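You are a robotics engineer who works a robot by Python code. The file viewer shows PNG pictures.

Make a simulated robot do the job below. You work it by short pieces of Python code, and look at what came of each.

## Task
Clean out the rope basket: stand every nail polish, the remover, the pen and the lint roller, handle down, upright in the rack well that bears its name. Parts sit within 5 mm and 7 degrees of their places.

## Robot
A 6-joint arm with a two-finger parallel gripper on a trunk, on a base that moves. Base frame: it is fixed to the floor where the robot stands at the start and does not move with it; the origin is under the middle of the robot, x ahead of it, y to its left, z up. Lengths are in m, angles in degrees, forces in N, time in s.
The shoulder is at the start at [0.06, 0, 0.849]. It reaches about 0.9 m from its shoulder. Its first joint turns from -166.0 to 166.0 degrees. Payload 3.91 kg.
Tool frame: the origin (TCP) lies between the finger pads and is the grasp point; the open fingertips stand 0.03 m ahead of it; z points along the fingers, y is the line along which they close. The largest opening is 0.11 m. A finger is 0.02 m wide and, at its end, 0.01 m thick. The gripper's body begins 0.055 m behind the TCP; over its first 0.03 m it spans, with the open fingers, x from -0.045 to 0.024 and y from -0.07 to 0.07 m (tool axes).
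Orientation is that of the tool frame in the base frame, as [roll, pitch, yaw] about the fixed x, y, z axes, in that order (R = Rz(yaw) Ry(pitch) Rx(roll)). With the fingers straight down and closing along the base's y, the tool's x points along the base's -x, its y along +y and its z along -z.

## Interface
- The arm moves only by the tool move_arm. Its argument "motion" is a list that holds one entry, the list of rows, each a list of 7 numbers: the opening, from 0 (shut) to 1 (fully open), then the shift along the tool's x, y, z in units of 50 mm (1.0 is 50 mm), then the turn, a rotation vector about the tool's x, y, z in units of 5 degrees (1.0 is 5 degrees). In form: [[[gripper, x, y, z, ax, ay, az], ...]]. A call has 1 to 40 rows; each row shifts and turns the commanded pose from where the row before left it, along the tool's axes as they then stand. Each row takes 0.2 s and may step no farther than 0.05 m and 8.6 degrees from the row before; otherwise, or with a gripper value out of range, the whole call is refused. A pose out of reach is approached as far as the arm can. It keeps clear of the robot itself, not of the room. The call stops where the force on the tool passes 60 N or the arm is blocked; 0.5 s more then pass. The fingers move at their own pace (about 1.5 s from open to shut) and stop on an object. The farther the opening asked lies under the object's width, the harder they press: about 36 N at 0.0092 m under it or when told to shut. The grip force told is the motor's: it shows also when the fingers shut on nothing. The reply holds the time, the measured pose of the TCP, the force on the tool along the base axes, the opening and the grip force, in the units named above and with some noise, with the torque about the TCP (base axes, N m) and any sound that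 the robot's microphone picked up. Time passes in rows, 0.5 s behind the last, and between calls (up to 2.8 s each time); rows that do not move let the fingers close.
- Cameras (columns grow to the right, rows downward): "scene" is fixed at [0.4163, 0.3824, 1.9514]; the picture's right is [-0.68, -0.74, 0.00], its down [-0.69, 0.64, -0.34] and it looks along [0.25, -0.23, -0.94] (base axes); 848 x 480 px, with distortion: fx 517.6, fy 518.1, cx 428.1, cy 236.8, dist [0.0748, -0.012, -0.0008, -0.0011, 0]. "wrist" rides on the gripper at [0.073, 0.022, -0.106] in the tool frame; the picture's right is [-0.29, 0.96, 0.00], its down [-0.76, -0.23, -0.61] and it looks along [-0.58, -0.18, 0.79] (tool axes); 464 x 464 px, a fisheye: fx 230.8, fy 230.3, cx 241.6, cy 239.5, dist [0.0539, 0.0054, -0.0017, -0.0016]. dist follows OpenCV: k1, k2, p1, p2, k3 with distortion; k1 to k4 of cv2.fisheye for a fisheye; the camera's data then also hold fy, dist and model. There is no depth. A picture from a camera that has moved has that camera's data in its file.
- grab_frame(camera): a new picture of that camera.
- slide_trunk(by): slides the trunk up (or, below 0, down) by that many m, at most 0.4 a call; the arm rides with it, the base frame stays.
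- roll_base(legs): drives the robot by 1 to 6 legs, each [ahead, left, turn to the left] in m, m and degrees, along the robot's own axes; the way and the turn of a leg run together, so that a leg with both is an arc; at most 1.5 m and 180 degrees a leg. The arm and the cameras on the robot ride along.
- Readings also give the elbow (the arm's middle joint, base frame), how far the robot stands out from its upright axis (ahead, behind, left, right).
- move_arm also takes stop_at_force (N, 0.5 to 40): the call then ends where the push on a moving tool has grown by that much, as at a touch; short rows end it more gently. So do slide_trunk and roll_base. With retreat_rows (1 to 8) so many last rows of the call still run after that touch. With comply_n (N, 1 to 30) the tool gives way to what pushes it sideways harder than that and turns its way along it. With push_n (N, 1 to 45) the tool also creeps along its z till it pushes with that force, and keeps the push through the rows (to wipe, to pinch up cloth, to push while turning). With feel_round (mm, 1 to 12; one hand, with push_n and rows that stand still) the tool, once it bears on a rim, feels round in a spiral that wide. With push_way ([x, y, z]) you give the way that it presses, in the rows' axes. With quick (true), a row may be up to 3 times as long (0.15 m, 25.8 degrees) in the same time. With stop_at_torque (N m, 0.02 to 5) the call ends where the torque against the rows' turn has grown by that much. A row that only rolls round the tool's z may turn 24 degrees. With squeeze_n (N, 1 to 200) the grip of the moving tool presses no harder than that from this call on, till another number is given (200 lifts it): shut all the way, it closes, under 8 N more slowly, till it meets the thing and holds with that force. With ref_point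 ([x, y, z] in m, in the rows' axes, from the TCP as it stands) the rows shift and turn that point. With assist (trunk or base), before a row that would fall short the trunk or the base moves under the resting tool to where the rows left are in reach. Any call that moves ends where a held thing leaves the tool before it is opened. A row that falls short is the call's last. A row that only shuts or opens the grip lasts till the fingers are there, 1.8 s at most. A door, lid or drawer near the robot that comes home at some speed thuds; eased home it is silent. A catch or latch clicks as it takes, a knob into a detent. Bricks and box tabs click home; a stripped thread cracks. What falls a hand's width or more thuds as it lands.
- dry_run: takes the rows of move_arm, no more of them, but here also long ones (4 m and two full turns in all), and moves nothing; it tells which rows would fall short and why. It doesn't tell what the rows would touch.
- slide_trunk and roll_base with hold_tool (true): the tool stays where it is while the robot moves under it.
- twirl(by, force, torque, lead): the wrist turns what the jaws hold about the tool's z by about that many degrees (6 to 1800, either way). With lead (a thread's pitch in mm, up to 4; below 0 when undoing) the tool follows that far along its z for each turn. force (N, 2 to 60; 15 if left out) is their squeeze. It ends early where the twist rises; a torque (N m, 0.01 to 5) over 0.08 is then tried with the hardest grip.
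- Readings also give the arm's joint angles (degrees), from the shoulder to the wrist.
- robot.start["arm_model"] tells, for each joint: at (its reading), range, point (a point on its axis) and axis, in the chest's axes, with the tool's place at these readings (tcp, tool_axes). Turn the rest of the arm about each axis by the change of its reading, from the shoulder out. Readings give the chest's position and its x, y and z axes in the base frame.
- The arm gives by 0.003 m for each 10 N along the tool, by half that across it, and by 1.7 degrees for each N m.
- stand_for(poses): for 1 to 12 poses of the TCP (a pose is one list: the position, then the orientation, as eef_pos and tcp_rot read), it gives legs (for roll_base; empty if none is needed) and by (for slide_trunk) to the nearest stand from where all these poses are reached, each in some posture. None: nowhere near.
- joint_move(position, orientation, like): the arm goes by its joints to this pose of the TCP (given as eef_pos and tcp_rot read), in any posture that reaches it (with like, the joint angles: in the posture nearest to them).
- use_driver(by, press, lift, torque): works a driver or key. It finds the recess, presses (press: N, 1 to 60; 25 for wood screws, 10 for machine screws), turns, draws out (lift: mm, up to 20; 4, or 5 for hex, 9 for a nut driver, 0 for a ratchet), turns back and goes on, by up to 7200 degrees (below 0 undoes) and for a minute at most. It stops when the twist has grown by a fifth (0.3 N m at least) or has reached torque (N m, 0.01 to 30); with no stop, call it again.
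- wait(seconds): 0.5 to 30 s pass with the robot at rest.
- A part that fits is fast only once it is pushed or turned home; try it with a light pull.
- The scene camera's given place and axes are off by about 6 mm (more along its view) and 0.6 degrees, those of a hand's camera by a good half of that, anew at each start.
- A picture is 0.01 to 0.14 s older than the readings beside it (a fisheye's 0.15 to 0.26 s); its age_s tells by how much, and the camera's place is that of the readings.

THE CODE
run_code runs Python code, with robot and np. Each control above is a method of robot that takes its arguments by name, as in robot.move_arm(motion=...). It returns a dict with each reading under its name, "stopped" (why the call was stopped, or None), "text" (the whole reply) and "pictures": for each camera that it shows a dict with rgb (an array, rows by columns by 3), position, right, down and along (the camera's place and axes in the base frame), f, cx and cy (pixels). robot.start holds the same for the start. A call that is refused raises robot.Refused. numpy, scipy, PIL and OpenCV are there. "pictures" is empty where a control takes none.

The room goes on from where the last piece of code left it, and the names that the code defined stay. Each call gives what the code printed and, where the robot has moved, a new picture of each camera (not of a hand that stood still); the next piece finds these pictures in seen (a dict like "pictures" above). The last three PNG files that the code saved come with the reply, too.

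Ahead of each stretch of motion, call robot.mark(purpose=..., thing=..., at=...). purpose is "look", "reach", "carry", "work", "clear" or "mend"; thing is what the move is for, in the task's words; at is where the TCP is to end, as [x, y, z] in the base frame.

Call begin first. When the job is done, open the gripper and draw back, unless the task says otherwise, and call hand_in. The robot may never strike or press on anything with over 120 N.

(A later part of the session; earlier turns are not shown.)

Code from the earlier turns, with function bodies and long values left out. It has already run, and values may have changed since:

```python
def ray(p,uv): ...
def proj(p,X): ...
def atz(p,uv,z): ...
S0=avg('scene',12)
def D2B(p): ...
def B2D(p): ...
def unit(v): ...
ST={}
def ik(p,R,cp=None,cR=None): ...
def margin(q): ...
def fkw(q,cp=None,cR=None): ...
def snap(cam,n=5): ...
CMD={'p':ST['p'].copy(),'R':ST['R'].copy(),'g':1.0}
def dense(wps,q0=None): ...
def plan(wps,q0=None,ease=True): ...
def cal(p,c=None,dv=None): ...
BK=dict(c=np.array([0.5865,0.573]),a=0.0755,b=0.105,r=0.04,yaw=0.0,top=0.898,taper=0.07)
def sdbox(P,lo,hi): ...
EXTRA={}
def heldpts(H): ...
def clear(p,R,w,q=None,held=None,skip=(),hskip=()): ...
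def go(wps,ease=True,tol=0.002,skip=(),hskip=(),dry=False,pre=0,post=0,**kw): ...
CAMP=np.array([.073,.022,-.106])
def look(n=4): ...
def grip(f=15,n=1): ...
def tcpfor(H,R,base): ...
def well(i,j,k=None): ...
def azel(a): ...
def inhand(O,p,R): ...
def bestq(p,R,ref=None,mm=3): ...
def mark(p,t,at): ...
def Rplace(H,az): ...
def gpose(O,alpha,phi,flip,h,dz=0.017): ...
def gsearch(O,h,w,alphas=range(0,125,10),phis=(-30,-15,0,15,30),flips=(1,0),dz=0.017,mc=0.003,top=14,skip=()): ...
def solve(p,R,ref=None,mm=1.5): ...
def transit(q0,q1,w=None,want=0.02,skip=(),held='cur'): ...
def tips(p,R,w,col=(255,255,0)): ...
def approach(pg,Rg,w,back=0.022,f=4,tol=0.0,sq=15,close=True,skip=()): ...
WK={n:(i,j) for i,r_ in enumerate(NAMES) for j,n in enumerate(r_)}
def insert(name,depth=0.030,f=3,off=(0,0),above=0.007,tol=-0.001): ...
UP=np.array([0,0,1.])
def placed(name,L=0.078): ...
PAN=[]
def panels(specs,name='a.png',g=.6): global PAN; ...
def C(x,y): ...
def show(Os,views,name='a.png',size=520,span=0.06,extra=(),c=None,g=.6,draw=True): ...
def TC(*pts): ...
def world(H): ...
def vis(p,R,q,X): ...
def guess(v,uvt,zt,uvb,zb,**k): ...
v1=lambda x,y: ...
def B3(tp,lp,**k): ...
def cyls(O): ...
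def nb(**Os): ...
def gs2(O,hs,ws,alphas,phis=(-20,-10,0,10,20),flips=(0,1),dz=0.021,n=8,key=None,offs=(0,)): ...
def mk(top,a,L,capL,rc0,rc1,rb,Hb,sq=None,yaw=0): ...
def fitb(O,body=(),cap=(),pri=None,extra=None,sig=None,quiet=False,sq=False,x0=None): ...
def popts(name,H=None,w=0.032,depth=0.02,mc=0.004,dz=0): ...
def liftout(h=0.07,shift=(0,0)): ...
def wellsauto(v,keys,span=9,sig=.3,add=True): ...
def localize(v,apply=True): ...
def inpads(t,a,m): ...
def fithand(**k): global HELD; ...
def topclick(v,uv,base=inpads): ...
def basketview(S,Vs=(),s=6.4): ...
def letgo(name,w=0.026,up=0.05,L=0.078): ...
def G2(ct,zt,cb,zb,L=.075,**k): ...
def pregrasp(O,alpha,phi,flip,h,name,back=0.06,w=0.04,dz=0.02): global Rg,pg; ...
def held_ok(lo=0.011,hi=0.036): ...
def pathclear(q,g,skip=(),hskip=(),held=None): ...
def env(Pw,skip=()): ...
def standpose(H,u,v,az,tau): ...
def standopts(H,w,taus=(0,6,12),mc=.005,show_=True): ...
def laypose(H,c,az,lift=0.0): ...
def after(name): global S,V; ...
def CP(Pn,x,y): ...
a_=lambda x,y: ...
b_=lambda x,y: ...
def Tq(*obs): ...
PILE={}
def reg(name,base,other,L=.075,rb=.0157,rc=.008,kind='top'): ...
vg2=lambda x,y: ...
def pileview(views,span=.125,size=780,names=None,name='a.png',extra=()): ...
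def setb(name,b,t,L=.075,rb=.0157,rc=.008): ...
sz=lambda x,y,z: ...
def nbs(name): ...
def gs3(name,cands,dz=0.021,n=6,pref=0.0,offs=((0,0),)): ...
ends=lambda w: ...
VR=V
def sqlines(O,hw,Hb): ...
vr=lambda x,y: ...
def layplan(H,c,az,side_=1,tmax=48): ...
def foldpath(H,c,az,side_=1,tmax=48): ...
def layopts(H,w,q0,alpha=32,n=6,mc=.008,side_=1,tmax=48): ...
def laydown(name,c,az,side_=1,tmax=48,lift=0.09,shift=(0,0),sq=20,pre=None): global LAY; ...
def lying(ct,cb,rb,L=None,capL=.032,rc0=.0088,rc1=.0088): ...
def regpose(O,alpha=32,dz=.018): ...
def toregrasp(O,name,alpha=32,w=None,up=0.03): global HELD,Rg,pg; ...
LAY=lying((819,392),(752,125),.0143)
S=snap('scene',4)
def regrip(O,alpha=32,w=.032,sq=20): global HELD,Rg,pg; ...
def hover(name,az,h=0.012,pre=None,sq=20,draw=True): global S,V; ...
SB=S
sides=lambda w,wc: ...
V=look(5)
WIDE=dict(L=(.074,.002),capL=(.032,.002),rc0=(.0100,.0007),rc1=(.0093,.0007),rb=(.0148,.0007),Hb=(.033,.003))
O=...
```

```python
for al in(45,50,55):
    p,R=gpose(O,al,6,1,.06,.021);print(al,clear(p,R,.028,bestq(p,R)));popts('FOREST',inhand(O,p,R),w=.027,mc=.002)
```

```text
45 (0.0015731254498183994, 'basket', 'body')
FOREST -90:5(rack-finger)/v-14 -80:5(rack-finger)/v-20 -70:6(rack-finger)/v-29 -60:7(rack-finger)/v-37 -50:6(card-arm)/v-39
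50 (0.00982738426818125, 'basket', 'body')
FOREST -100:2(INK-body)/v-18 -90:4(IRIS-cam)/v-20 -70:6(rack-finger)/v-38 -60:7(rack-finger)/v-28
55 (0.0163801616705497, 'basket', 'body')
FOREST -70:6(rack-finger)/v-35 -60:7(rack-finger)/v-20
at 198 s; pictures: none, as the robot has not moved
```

```python
pg,Rg=gpose(O,50,6,1,.06,.021)
r=approach(pg,Rg,0.029,sq=20)
HELD=inhand(O,CMD['p'],CMD['R']);VF2=look(3)
def viewstop(H,azs,q0,n=5):
    out=[]
    for u in(.74,.78,.82):
        for v in(.36,.30,.24):
            for az in azs:
                R=Rplace(H,az);b=D2B([u,v,.92]);p=tcpfor(H,R,b)
                try: q=solve(p,R,q0)
                except ValueError: continue
                c=clear(p,R,.02,q,H)[0];vv=min(vis(p,R,q,b+UP*h) for h in(0,.04))
                if c>.025 and vv>.008: out.append((np.abs(q-q0).max(),u,v,az,round(vv*1e3),np.round(q)))
    out.sort(key=lambda o:o[0]);[print('  ',o) for o in out[:n]];return out
Rp=Rplace(HELD,-60);qf=solve(tcpfor(HELD,Rp,well(*WK['FOREST'])+UP*.02),Rp);print(ST['q'],qf)
o=viewstop(HELD,range(-180,180,20),(ST['q']+qf)/2,8)
```

```text
rows 10 clear 0.0096 basket body row 7 jmargin 54
t201 D[0.5951 0.5331 0.8314] err[  7.5  -0.3 -55.3] w0.0288 gf0 F[-0.3, -0.3, -0.6] T[-0.03, 0.0, -0.03] q[-59  64  70 -26  51 -86] STOP: stopped in row 10: the force on the tool changed by as much as was asked; the commanded pose now lies on the row's line, as far along as the tool got
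  left to go 0.0046
[-59.1  63.7  69.9 -26.3  50.6 -85.5] [ 18.9321  49.5142  98.6492 -98.4857  35.8962 137.2035]
   (np.float64(138.33685535412474), 0.82, 0.36, 80, 36, array([  -6.,   46.,   84.,   67.,   50., -112.]))
   (np.float64(140.7311274155756), 0.82, 0.36, 100, 53, array([  -4.,   53.,   70.,   56.,   68., -115.]))
   (np.float64(142.52263041454535), 0.82, 0.3, 80, 42, array([   1.,   45.,   86.,   65.,   54., -117.]))
   (np.float64(143.12302633170248), 0.78, 0.36, 80, 37, array([  -7.,   42.,   92.,   71.,   47., -117.]))
   (np.float64(144.55835797551538), 0.82, 0.36, 120, 65, array([  -5.,   61.,   52.,   47.,   87., -119.]))
   (np.float64(144.60574598617148), 0.78, 0.36, 100, 52, array([  -5.,   48.,   79.,   58.,   65., -119.]))
   (np.float64(144.88992360822758), 0.82, 0.3, 60, 25, array([  -2.,   39.,   98.,   82.,   36., -117.]))
   (np.float64(145.06549294989878), 0.82, 0.3, 100, 58, array([   2.,   52.,   72.,   54.,   72., -119.]))
at 201 s; pictures: scene, wrist
```

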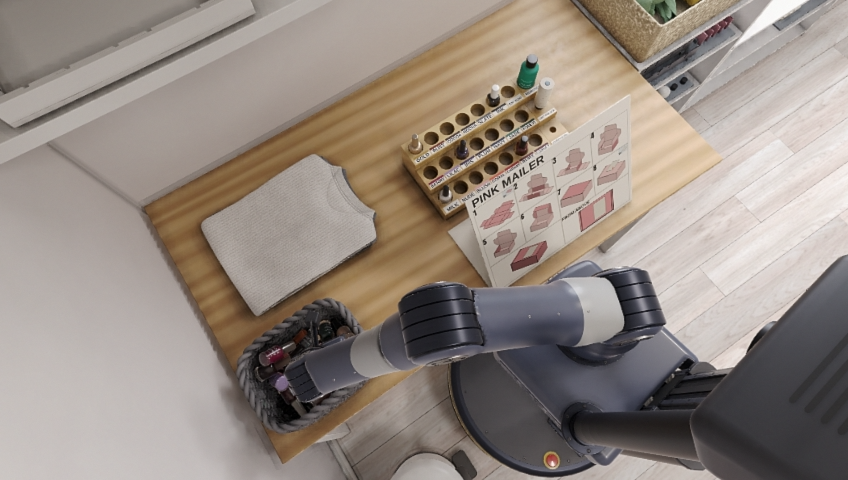

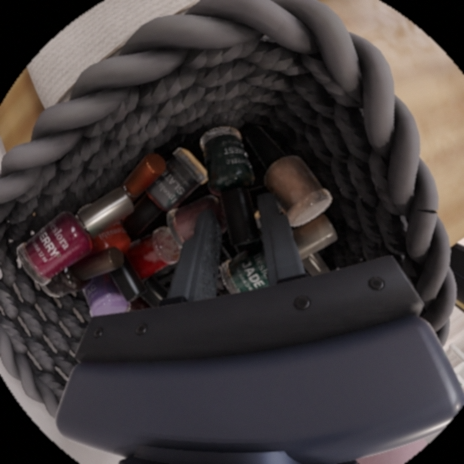

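```python
r=grip(25);HELD=inhand(O,CMD['p'],CMD['R']);HELD['b'][1]=0;HELD['a'][1]=0;HELD['a']=unit(HELD['a'])
def carry2(name,az,pre,h=.012,sq=22):
    """first leg of the carry, up to a point on the same path where the scene camera sees the bottle"""
    global Rp,V,S,REST
    wl=well(*WK[name]);Rp=Rplace(HELD,az);mark('carry',name+' nail polish',tcpfor(HELD,Rp,wl-[0,0,.02]))
    q0=dense(pre)[0][-1];w=transit(q0,solve(tcpfor(HELD,Rp,wl+UP*(h+.05)),Rp,q0));q,g=plan(pre+w,ease=False);best=None
    for i in range(6,len(q)):
        p,R=fkw(q[i])[:2];b=p+R@HELD['b'];a=R@HELD['a'];vv=min(vis(p,R,q[i],b+a*t) for t in(0,.03,.07))
        an=np.degrees(np.arccos(abs(unit(b-p-R@CAMP)@unit(b-S0['position']))));sc_=min(vv,.015)*1e3+min(an,50)*.3+(10 if B2D(b)[1]<.42 else 0)+i*.02
        if best is None or sc_>best[0]: best=(sc_,i,vv,an)
    print('  pause at row',best[1],'of',len(q),'vis %.3f angle %.0f'%best[2:]);i=best[1]
    npre=len(plan(pre,ease=False)[0]);mid=[dict(q=x,j=1,v=.046,wv=8.2,b=3) for x in q[npre+3:i-2:5]]
    r=go(pre+mid+[dict(q=q[i],j=1,v=.046,wv=8.2)],squeeze_n=sq)
    V=look(5);S=snap('scene',6);show([world(HELD)],[V,S],size=620,span=.055);return r
if held_ok(): r=carry2('FOREST',-60,liftout(.1,(-.008,.004)))
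```

```text
t202 D[0.5961 0.5322 0.8303] err[ 0.9 -1.  -1.1] w0.0185 gf24 F[-0.2, -0.4, 1.1] T[0.0, -0.07, 0.01] q[-59  64  70 -26  51 -86] mean force: [-0.06, 0.03, 0.18]
  transit short by -0.010260328657614821
  pause at row 20 of 32 vis -0.003 angle 29
  rows 23 clear -0.0032 basket held row 6 jmargin 55
Traceback (most recent call last):
  File "code106", line 16, in <module>
    if held_ok(): r=carry2('FOREST',-60,liftout(.1,(-.008,.004)))
                    ~~~~~~^^^^^^^^^^^^^^^^^^^^^^^^^^^^^^^^^^^^^^^
  File "code106", line 14, in carry2
    r=go(pre+mid+[dict(q=q[i],j=1,v=.046,wv=8.2)],squeeze_n=sq)
  File "code16", line 83, in go
    if c[0]<tol: raise ValueError('collision')
                 ^^^^^^^^^^^^^^^^^^^^^^^^^^^^^
ValueError: collision
at 202 s; pictures: scene, wrist
```

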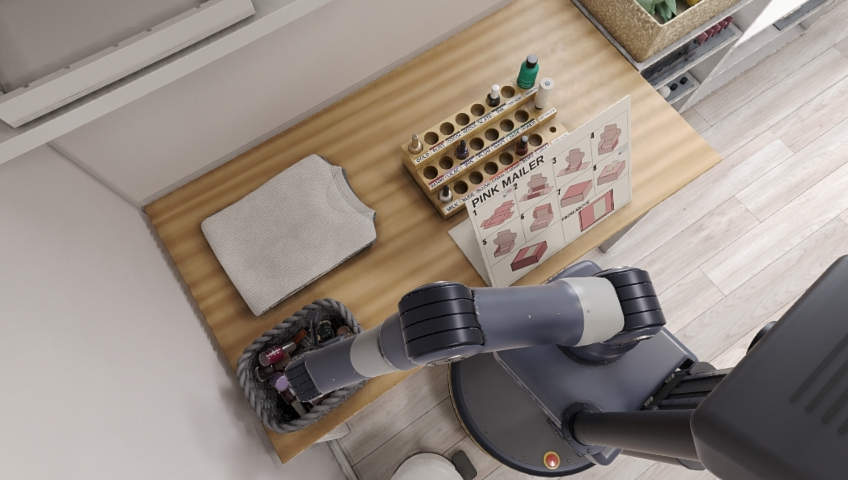

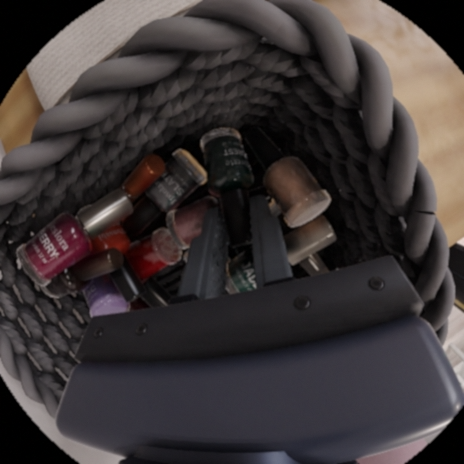

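```python
def liftout(h=None,shift=(0,0)):
    p=CMD['p'].copy();s=D2B([shift[0],shift[1],0])
    if h is None:
        low=(heldpts(HELD)[:,:3]@CMD['R'].T+p)[:,2].min();h=BK['top']+.012-low
    return [dict(p=p+UP*0.015+s*.35,v=.012),dict(p=p+UP*h+s,v=.035,b=.8)]
def carry2(name,az,pre,h=.012,sq=22):
    global Rp,V,S
    wl=well(*WK[name]);Rp=Rplace(HELD,az);mark('carry',name+' nail polish',tcpfor(HELD,Rp,wl-[0,0,.02]))
    q0=dense(pre)[0][-1];q1=solve(tcpfor(HELD,Rp,wl+UP*(h+.05)),Rp,q0);best=None
    for f in(.3,.4,.5,.6,.7):
      for d2 in(-8,-16):
        for d4 in(-45,-30,-15,0,15,30,45):
          for d5 in(-15,0,15,30):
            q=q0+(q1-q0)*f+[0,d2,0,d4,d5,0]
            if margin(q)<5 or q[4]<12: continue
            p,R=fkw(q)[:2];b=p+R@HELD['b'];a=R@HELD['a'];vv=min(vis(p,R,q,b+a*t) for t in(0,.03,.07))
            an=np.degrees(np.arccos(abs(unit(b-p-R@CAMP)@unit(b-S0['position']))));sc_=min(vv,.01)*2e3+min(an,45)*.4-abs(d4)*.1-abs(d5)*.1-abs(d2)*.1
            if (best is None or sc_>best[0]) and clear(p,R,.02,q,HELD)[0]>.04 and .15<B2D(b)[1]<.45: best=(sc_,q,vv,an,(f,d2,d4,d5))
    print('  pause',best[4],'vis %.3f angle %.0f'%best[2:4])
    r=go(pre+transit(q0,best[1]),squeeze_n=sq)
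    V=look(5);S=snap('scene',6);show([world(HELD)],[V,S],size=620,span=.055);return r
r=carry2('FOREST',-60,liftout(None,(-.012,.006)))
```

```text
pause (0.5, -16, -45, 0) vis 0.012 angle 48
  rows 21 clear 0.0059 basket held row 4 jmargin 52
t207 D[0.911  0.2186 1.2221] err[-0.8 -0.7  0.7] w0.0183 gf24 F[0.3, -0.2, -0.6] T[0.01, 0.02, -0.02] q[ -21   31   84 -101   50   18]
at 207 s; pictures: scene, wrist, a.png
```

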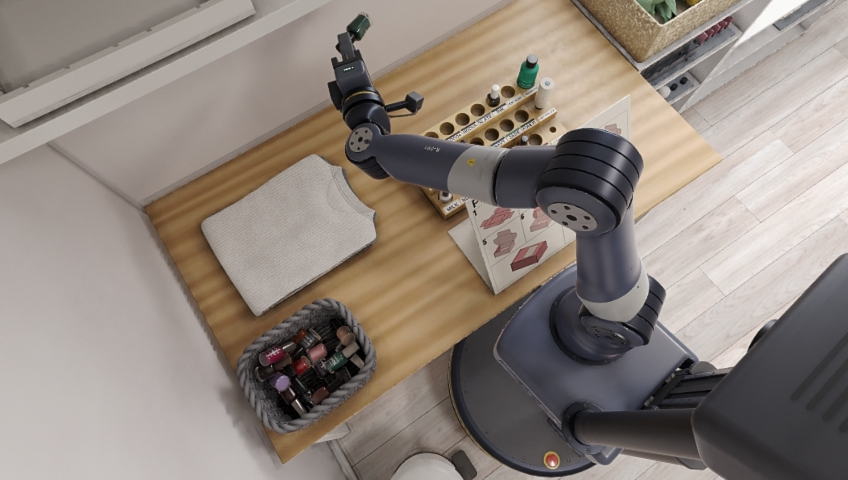

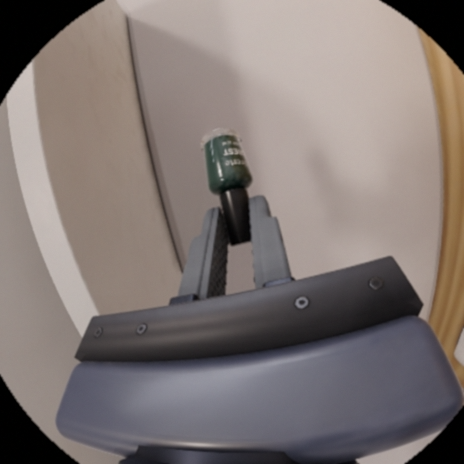

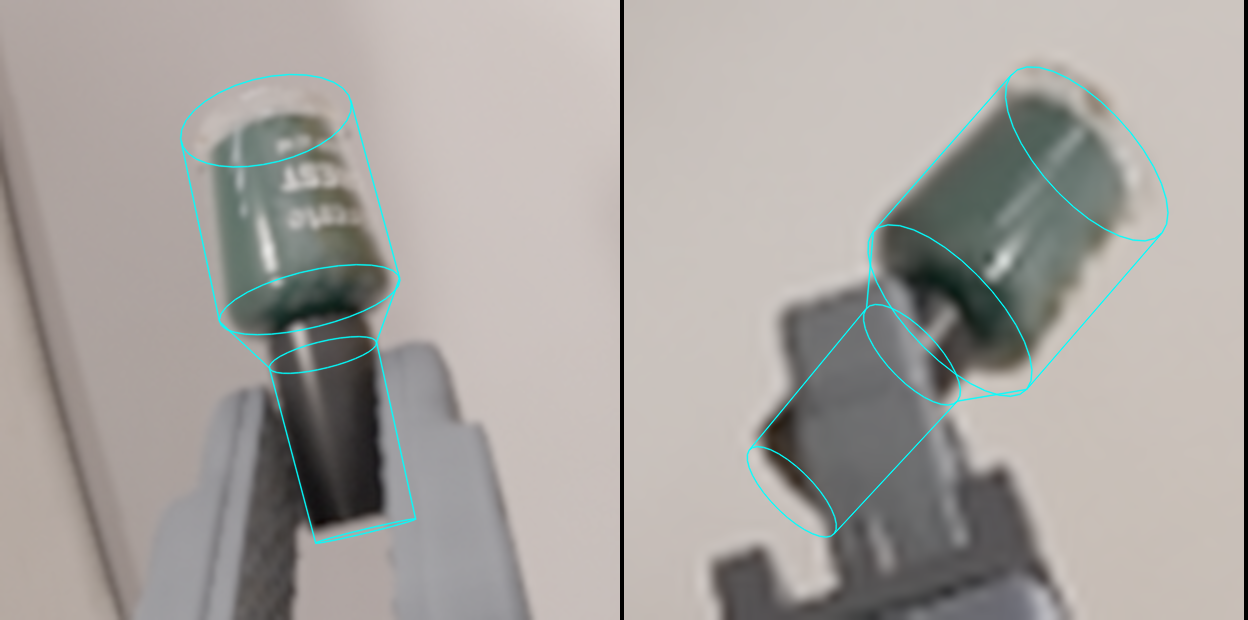

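```python
for z in(1.0,1.1,1.2,1.3): print(z,np.round(B2D(atz(cal(S),(150,92),z)),3))
print('ray',B2D(cal(V)['position']),B2D(ray(cal(V),(35,150))),B2D(ray(cal(V),(8,150))))
_env1=env
def env(Pw,skip=()):
    E=_env1(Pw,skip);D=B2D(Pw);E['sill']=sdbox(D,[1.0,-1,1.0],[1.5,1,2.5]);return E
cs=[proj(cal(S),CMD['p']+CMD['R']@[x,y,.0275]) for x in(-.0095,.0095) for y in(.0092,.017,-.0092,-.017)];print(np.round(cs,1),C(783,310)[1],C(885,275)[1])
pr=dict(WIDE,L=(.075,.002),rc0=(.0097,.0005),rc1=(.0088,.0005),rb=(.0155,.0007))
O=fitb(world(HELD),body=[(188,150),(205,225),(222,300),(355,125),(378,205),(395,270),(270,78),(225,88),(320,82),(880,220),(945,150),(1010,75),(1040,345),(1100,280),(1150,220),(1085,82),(1130,135)],cap=[(268,345),(275,385),(375,330),(345,520),(315,522),(762,425),(790,392),(780,470)],pri=pr,extra=inpads,sig=(.005,.1))
H0=HELD;HELD=inhand(O,CMD['p'],CMD['R']);print(H0['b'],H0['a'],HELD['b'],HELD['a'])
show([O],[V,S],size=480,span=.055,extra=tips(CMD['p'],CMD['R'],.0184))
```

```text
1.0 [1.226 0.548 1.   ]
1.1 [1.135 0.536 1.1  ]
1.2 [1.044 0.524 1.2  ]
1.3 [0.952 0.512 1.3  ]
ray [0.7893 0.1824 1.2221] [ 0.7197 -0.2719  0.6389] [ 0.6467 -0.2941  0.7038]
[[341.6  48.8]
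 [343.1  52.1]
 [338.   40.6]
 [336.5  37. ]
 [352.1  45.3]
 [353.5  48.7]
 [348.7  37.1]
 [347.2  33.4]] [337.3742  34.5   ] [346.9161  31.2258]
  top [0.9313 0.2256 1.2174] base [0.9586 0.1548 1.219 ] +- [0.6 0.4 0.3] az/el [111.  -1.] {'L': np.float64(75.9), 'capL': np.float64(31.8), 'rc0': np.float64(9.7), 'rc1': np.float64(8.8), 'rb': np.float64(15.4), 'Hb': np.float64(36.8)} res [ 0.5  0.1 -0.2  0.5  0.8  0.8 -0.2  1.3 -0.7  0.  -0.7 -0.7 -1.3 -0.5 -0.6  0.8 -0.5 -0.   0.1 -0.   0.7  0.1  0.  -0.2 -2. ]
[0.0445 0.     0.0636] [-0.7675  0.     -0.641 ] [ 0.0447 -0.      0.0661] [-0.7614  0.0014 -0.6483]
at 207 s; pictures: a.png
```

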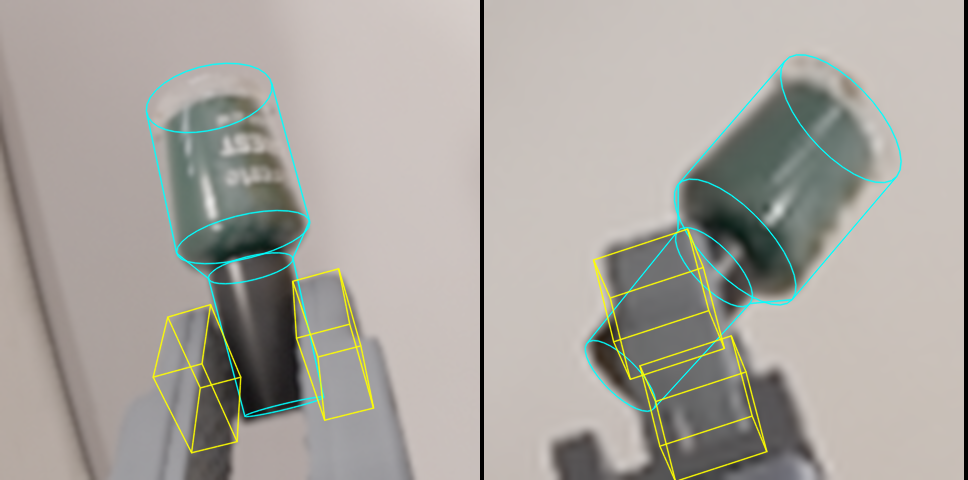

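```python
o=B2D(cal(V)['position'])
for uv in[(131,60),(140,130),(160,210)]:
    d=B2D(ray(cal(V),uv));print('wall line',o+d*(1.19-o[0])/d[0])
for zz in(1.33,1.36):
    print(zz,[np.round(B2D(atz(cal(V),uv,zz)),3) for uv in[(33,100),(45,190),(8,130)]],np.round(B2D(atz(cal(S),(150,92),zz)),3),np.round(B2D(atz(cal(S),(150,75),zz)),3))
def env(Pw,skip=()):
    E=_env1(Pw,skip);D=B2D(Pw);E['shelf']=sdbox(D,[.88,-1,1.31],[1.5,1,2.5]);return E
HELD['b']=np.array([.0446,0,.0648]);HELD['a']=unit([-.764,0,-.645])
r=hover('FOREST',-60,pre=[])
```

```text
wall line [ 1.19   -0.0643  1.3393]
wall line [1.19   0.0722 1.3455]
wall line [1.19   0.2179 1.3438]
1.33 [array([0.916, 0.101, 1.33 ]), array([0.912, 0.162, 1.33 ]), array([0.891, 0.126, 1.33 ])] [0.925 0.508 1.33 ] [0.95  0.496 1.33 ]
1.36 [array([0.951, 0.079, 1.36 ]), array([0.946, 0.157, 1.36 ]), array([0.919, 0.11 , 1.36 ])] [0.898 0.504 1.36 ] [0.921 0.493 1.36 ]
  rows 20 clear 0.0105 rack held row 19 jmargin 34
t212 D[ 0.8063 -0.1418  0.9057] err[-0.3  0.7 -2.7] w0.0183 gf22 F[0.3, -0.5, -1.1] T[0.03, -0.03, 0.0] q[ 18  51  98 -99  36 139]
  localize 3 wells, shift [ 1.1 -0.2 -0.5] [-0.02 -0.08 -0.17] rms 0.09
at 212 s; pictures: scene, wrist, a.png
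```

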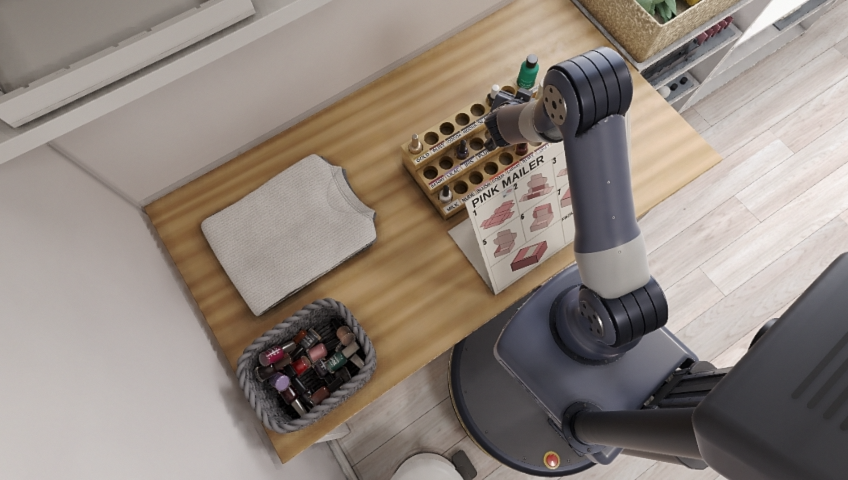

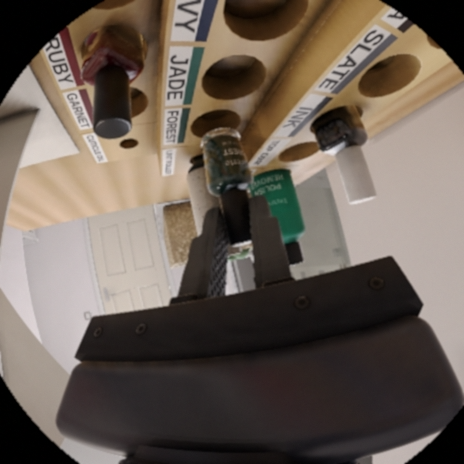

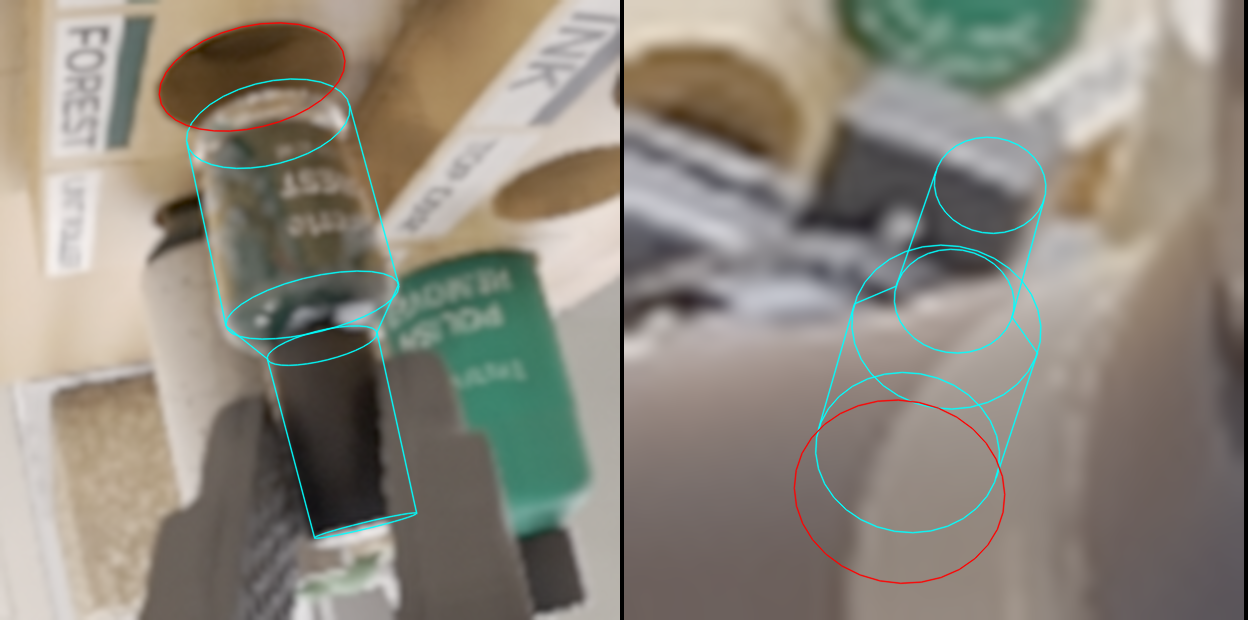

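```python
d=insert('FOREST',tol=-.004);after('FOREST')
```

```text
rows 10 clear 0.0098 rack finger row 10 jmargin 26
t214 D[ 0.8067 -0.1423  0.8779] err[ -1.    0.3 -28.7] w0.0183 gf22 F[0.1, 0.2, -1.1] T[-0.01, -0.02, 0.01] q[  19   55   98 -104   37  144] STOP: stopped in row 9: the force on the tool changed by as much as was asked; the commanded pose now lies on the row's line, as far along as the tool got
  base rel. well [-0.0002 -0.0001 -0.0185]
at 214 s; pictures: scene, wrist, a.png
```

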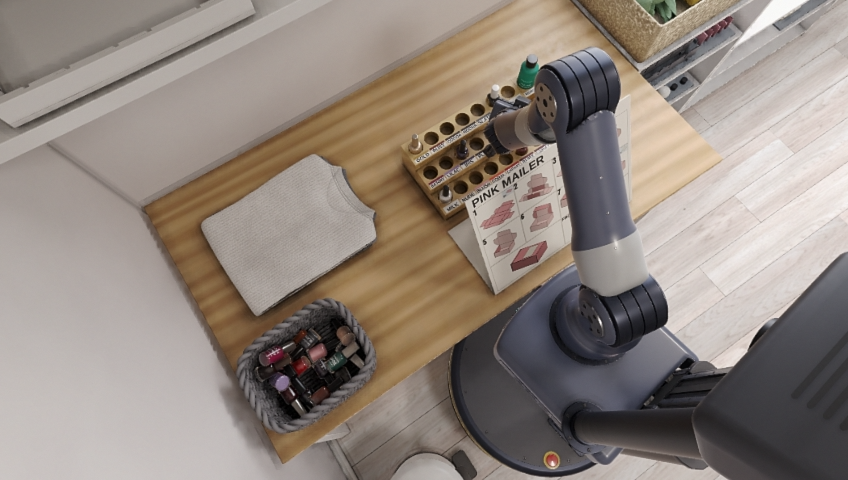

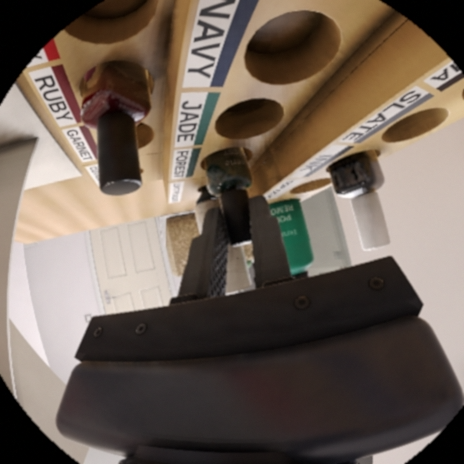

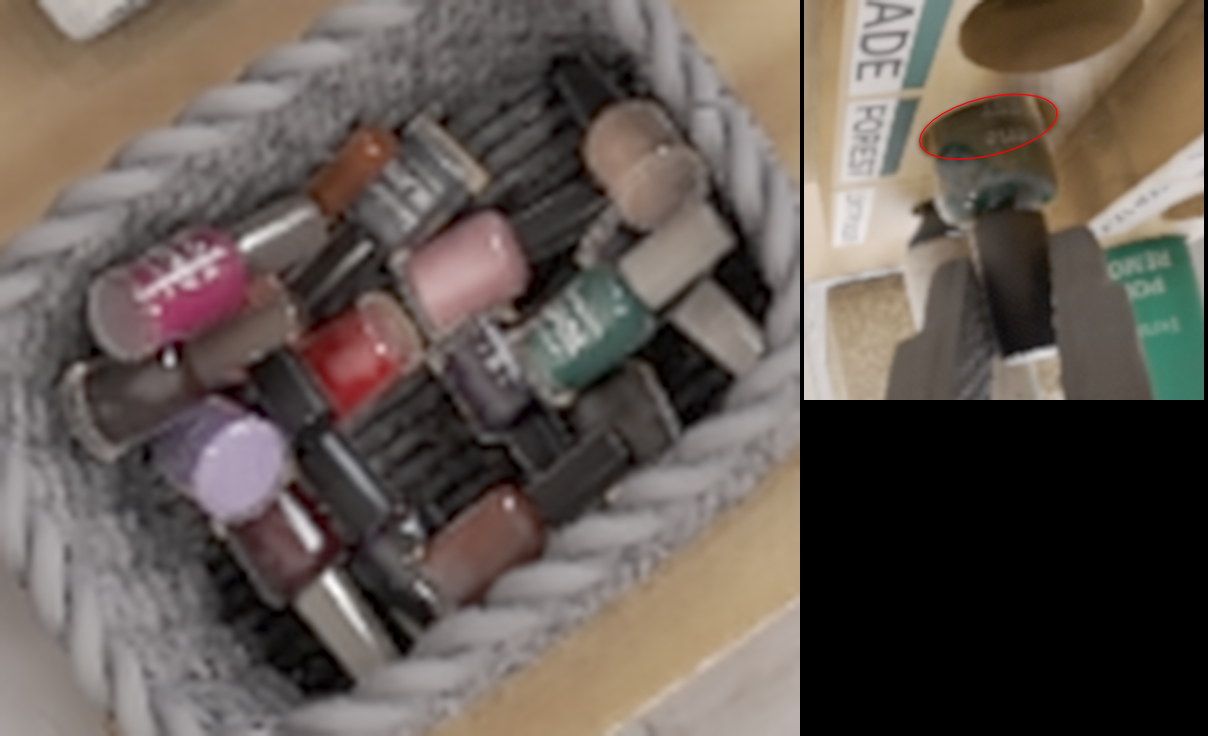

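```python
SB=S;PB=[PAN[0]];del PILE['FOREST']
gs3('JADE',[(h,.04,range(70,120,10),range(-20,21,10)) for h in(.014,.02,.026)],n=6)
O=PILE['JADE'];p,R=gpose(O,90,0,1,.018,.021);print(np.round(ik(p,R)[0]));o=layopts(inhand(O,p,R),.04,solve(p,R),n=4)
r=letgo('FOREST',w=.028)
pregrasp(O,90,0,1,.018,'JADE nail polish',back=.06,w=.045,dz=.021)
V=look(5);show([O],[V,SB,VF2],size=520,span=.06)
```

```text
JADE
   h0.014 a70 phi-20 f0 off: 4.9 n_RUST/finger
   h0.020 a90 phi-10 f1 off: 4.4 n_RUST/finger
   h0.020 a90 phi-10 f0 off: 4.4 n_RUST/finger
   h0.014 a80 phi-20 f1 off: 4.4 n_RUST/finger
   h0.014 a80 phi-20 f0 off: 4.4 n_RUST/finger
   h0.020 a80 phi-10 f1 off: 4.3 n_RUST/finger
[-56.  64.  67.  -4.  55. 152.]
  104 (0.58, 0.34) -30 0.028 card arm [-45.  54. 105.  -0.  21.  83.] [-15.  75.  81.  45.  74.  20.]
  112 (0.55, 0.34) -15 0.047 basket body [-48.  53. 110.  -0.  17.  72.] [-21.  75.  79.  37.  78.  18.]
  122 (0.62, 0.31) -45 0.009 card body [-37.  55. 103.  -0.  23.  90.] [-6. 74. 83. 50. 71. 20.]
  136 (0.55, 0.34) 0 0.053 sweater wrist [-47.  52. 112.  -0.  15.  56.] [-25.  77.  72.  28.  85.  17.]
  clear 0.0124 rack finger row 1
t216 D[ 0.7966 -0.1258  0.9446] err[-0.6 -0.   0.6] w0.0280 gf0 F[-0.1, -0.7, -0.1] T[-0.03, 0.04, -0.01] q[ 16  44 101 -92  37 132]
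  rows 21 clear 0.0196 basket finger row 21 jmargin 20
t221 D[0.5618 0.5408 0.8915] err[-2.5 -0.9  2.9] w0.0453 gf0 F[-0.6, 0.4, -0.2] T[0.0, 0.0, 0.01] q[-57  57  67  -4  62 152]
at 221 s; pictures: scene, wrist, a.png
```

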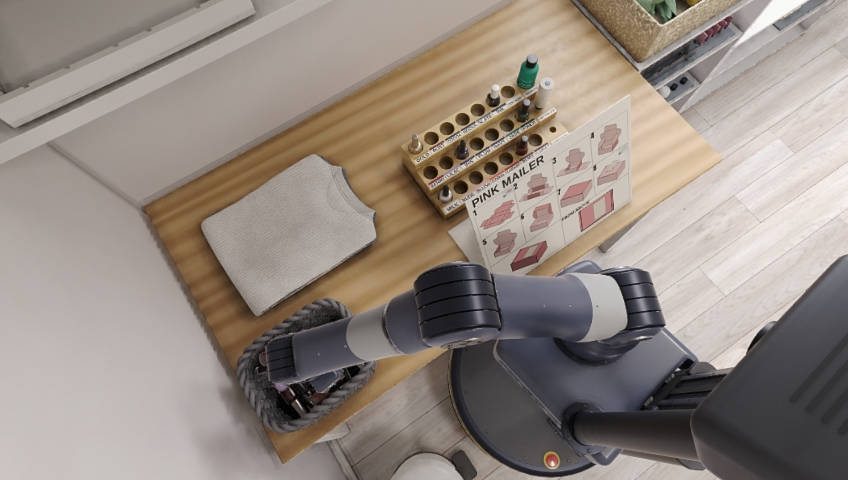

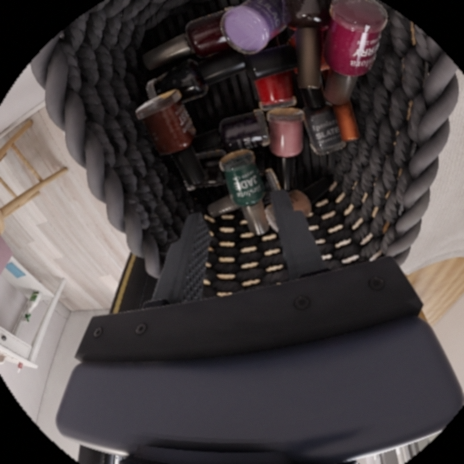

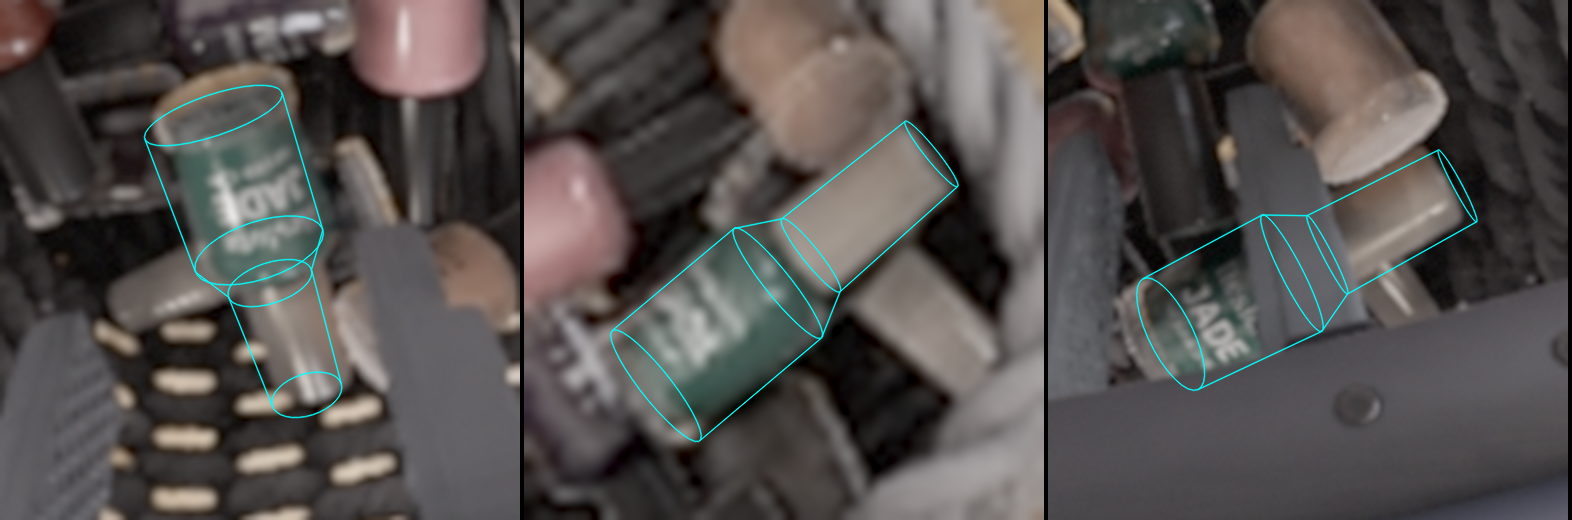

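```python
VJ=V
WIDE=dict(L=(.0755,.002),capL=(.032,.002),rc0=(.0098,.0005),rc1=(.009,.0005),rb=(.0152,.0006),Hb=(.036,.003))
O=fitb(O,body=[(155,135),(190,230),(295,100),(328,210),(235,62),(625,310),(720,240),(720,425),(800,365),(620,405),(1118,320),(1180,262),(1250,370)],cap=[(240,320),(268,390),(325,285),(345,375),(312,408),(800,192),(880,135),(860,280),(940,205),(935,150),(1400,165),(1400,262),(1460,185)],pri=WIDE,quiet=True)
PILE['JADE']=O;pg,Rg=gpose(O,88,-8,1,.019,.02);nbs('JADE');print(clear(pg,Rg,.041));EXTRA.clear()
r=approach(pg,Rg,0.041,sq=15)
def took(O):
    global HELD
    HELD=inhand(O,CMD['p'],CMD['R']);HELD['b'][1]=0;HELD['a'][1]=0;HELD['a']=unit(HELD['a']);return held_ok()
if took(O):
    r=laydown('JADE nail polish',(.57,.34),-25,lift=None,shift=(0,.01),sq=15)
    V=look(3);show([LAY],[V],size=450,span=.06)
```

```text
top [0.5705 0.476  0.8137] base [0.5641 0.5555 0.8075] +- [0.5 0.4 1.8] az/el [-85.   4.] {'L': np.float64(80.0), 'capL': np.float64(31.6), 'rc0': np.float64(10.6), 'rc1': np.float64(9.3), 'rb': np.float64(15.5), 'Hb': np.float64(34.4)} res 
(0.003548632696350672, 'n_DARK2', 'finger')
  rows 10 clear 0.0138 basket body row 10 jmargin 21
t224 D[0.568  0.5378 0.8384] err[  4.1  -4.5 -51.2] w0.0410 gf0 F[-0.5, 0.3, 0.2] T[-0.02, -0.05, 0.01] q[-52  63  67   6  56 142] STOP: stopped in row 9: the force on the tool changed by as much as was asked; the commanded pose now lies on the row's line, as far along as the tool got
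  left to go 0.0095
at 224 s; pictures: scene, wrist
```

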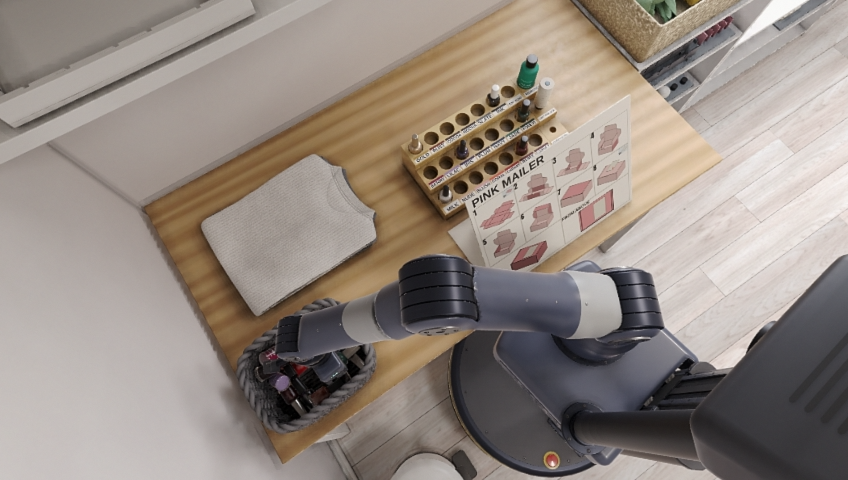

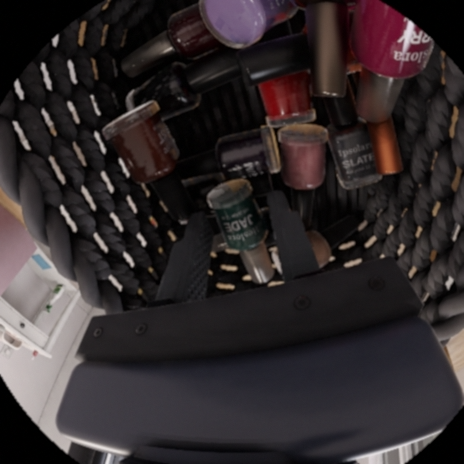

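```python
HELD=None
import inspect
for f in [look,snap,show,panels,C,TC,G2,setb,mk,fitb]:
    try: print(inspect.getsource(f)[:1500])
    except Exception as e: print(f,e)
V=look(5);S=snap('scene',6)
O=PILE['JADE']
print(B2D(CMD['p']),B2D(pg),ST['w'],ST['r']['force'] if 'force' in ST['r'] else ST['r'].keys())
panels([(V,(60,100,400,440),2.4,[]),(S,(215,280,400,455),4.6,[])])
```

```text
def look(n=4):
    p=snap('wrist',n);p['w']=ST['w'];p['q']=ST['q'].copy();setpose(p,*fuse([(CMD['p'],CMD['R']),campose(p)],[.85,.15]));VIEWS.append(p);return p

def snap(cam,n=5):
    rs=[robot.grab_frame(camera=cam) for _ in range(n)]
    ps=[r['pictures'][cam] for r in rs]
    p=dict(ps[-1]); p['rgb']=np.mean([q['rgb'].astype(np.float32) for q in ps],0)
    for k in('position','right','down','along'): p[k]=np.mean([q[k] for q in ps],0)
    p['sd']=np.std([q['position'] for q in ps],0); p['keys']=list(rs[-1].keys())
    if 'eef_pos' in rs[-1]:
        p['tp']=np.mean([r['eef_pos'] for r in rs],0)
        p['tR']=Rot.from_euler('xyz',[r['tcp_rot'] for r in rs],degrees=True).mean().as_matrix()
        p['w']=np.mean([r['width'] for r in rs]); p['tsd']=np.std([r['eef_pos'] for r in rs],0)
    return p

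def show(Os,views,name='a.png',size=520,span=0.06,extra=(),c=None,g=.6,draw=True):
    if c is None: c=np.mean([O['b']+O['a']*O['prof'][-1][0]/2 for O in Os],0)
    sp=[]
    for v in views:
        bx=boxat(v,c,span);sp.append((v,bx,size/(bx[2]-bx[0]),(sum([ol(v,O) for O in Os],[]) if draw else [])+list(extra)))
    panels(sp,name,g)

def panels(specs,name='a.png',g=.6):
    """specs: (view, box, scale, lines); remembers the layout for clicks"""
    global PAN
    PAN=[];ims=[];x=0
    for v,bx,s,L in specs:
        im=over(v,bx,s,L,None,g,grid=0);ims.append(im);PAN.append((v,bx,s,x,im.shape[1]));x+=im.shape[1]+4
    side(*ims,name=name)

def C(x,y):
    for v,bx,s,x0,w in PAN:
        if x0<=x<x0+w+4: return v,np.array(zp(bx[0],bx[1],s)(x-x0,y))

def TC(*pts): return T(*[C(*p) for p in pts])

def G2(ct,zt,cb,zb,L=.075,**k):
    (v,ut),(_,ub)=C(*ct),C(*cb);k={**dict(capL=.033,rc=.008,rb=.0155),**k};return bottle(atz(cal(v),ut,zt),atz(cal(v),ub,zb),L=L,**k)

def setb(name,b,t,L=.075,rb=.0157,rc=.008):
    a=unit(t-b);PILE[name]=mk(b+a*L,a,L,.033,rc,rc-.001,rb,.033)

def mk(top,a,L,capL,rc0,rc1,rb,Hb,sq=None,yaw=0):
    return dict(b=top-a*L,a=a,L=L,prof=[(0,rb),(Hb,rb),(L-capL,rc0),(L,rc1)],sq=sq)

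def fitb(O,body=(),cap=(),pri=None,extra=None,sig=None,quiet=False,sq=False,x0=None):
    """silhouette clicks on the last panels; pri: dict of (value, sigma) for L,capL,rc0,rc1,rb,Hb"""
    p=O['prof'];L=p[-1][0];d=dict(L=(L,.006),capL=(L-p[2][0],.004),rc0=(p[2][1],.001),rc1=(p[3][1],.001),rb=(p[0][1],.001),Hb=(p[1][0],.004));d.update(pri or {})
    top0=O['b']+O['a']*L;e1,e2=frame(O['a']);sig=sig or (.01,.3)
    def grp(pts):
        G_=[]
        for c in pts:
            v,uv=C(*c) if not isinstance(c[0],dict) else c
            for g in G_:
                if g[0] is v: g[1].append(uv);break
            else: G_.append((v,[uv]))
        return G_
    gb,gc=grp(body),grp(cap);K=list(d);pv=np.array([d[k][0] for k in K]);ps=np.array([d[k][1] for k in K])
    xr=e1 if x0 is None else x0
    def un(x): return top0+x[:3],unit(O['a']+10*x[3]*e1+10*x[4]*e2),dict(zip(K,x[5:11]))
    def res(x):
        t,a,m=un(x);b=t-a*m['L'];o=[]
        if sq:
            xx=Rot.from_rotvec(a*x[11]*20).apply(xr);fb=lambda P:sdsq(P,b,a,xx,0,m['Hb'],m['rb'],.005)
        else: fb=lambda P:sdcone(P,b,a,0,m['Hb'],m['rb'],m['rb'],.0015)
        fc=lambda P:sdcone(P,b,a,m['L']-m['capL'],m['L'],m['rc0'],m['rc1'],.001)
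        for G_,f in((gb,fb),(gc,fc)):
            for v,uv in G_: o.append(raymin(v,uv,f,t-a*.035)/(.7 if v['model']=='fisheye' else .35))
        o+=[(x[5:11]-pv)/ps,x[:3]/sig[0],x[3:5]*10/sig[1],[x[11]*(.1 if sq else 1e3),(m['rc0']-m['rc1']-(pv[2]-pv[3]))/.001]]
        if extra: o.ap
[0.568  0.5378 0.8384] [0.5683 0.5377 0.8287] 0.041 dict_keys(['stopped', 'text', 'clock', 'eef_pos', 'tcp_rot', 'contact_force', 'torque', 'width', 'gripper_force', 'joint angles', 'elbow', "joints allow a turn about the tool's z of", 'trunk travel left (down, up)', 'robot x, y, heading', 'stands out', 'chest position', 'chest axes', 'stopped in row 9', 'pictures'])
at 224 s; pictures: a.png
```

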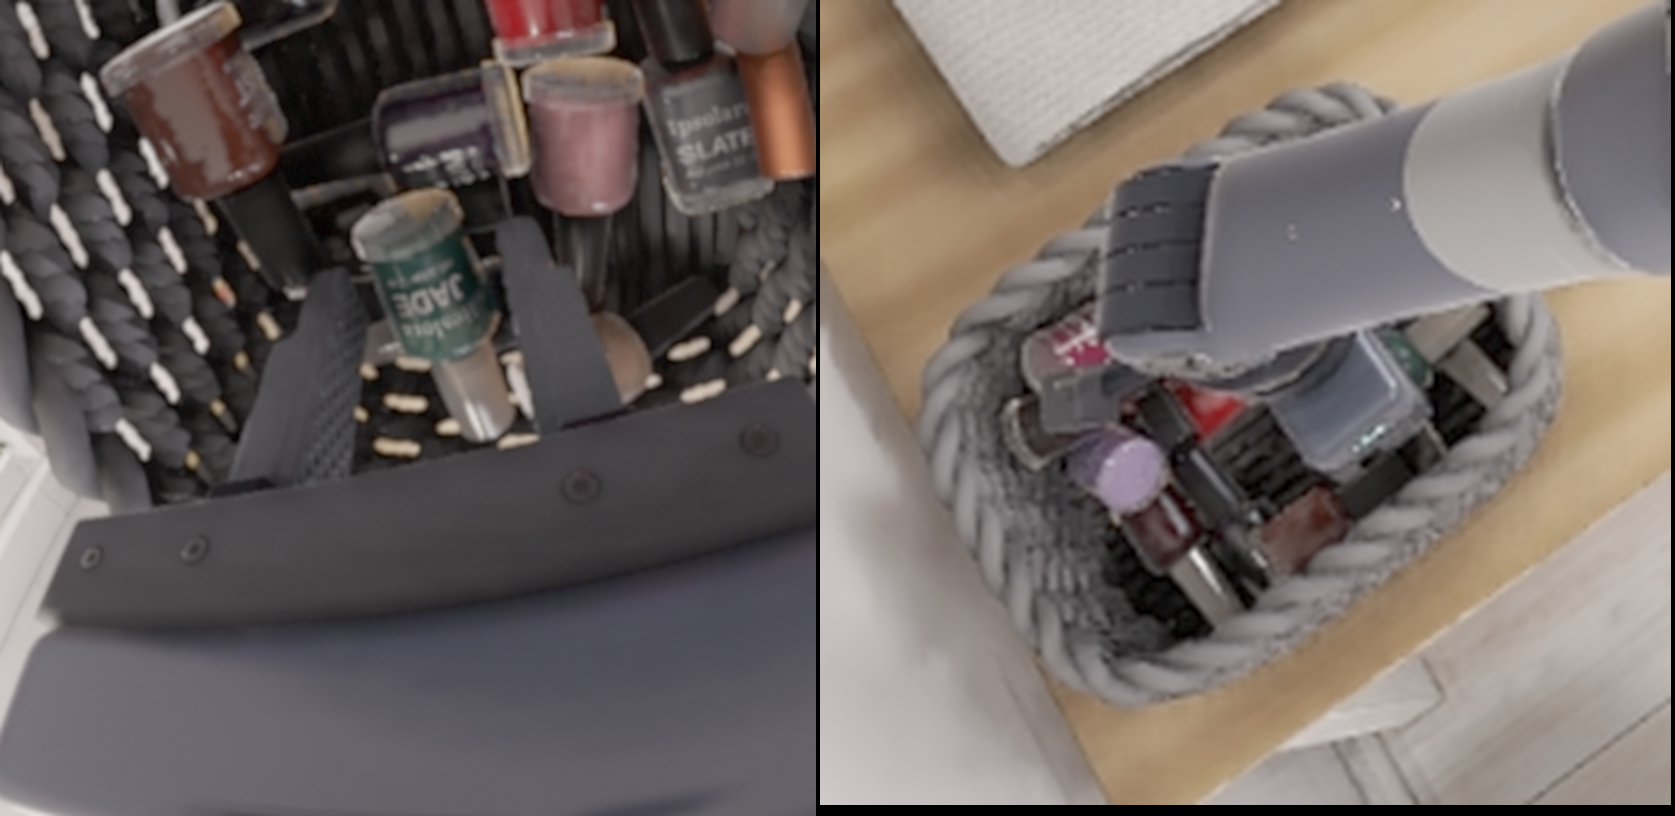

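```python
print(ST['r']['text'])
show([O],[V,S],size=800,span=.05,extra=tips(CMD['p'],CMD['R'],.041))
print(inhand(O,CMD['p'],CMD['R']))
```

```text
clock: 224.2
eef_pos: [0.6393, 0.4507, 0.8384]
tcp_rot: [-172.1, 2.2, 86.1]
contact_force: [-0.5, 0.3, 0.2]
torque: [-0.02, -0.05, 0.01]
width: 0.041
gripper_force: 0.1
joint angles: [-52.4, 63.1, 0.0, 66.9, 6.5, 56.4, 142.5]
elbow: [0.5197, 0.2664, 1.2822]
joints allow a turn about the tool's z of: [30.0, -310.0]
trunk travel left (down, up): [-0.529, 0.061]
robot x, y, heading: [0.2694, 0.0183, -0.3]
stands out: [0.455, 0.296, 0.532, 0.296]
chest position: [0.2714, 0.0215, 1.0893]
chest axes: [[1.0, -0.0012, -0.0006], [0.0012, 1.0, -0.0016], [0.0006, 0.0016, 1.0]]
stopped in row 9: the force on the tool changed by as much as was asked; the commanded pose now lies on the row's line, as far along as the tool got
{'b': array([0.0191, 0.0017, 0.0303]), 'a': array([-0.9992, -0.0021, -0.0395]), 'prof': [(0, np.float64(0.015474739292536973)), (np.float64(0.03438553812875081), np.float64(0.015474739292536973)), (np.float64(0.04838025396670705), np.float64(0.010560582557620851)), (np.float64(0.07996596343152185), np.float64(0.009302572978389241))]}
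at 224 s; pictures: a.png
```

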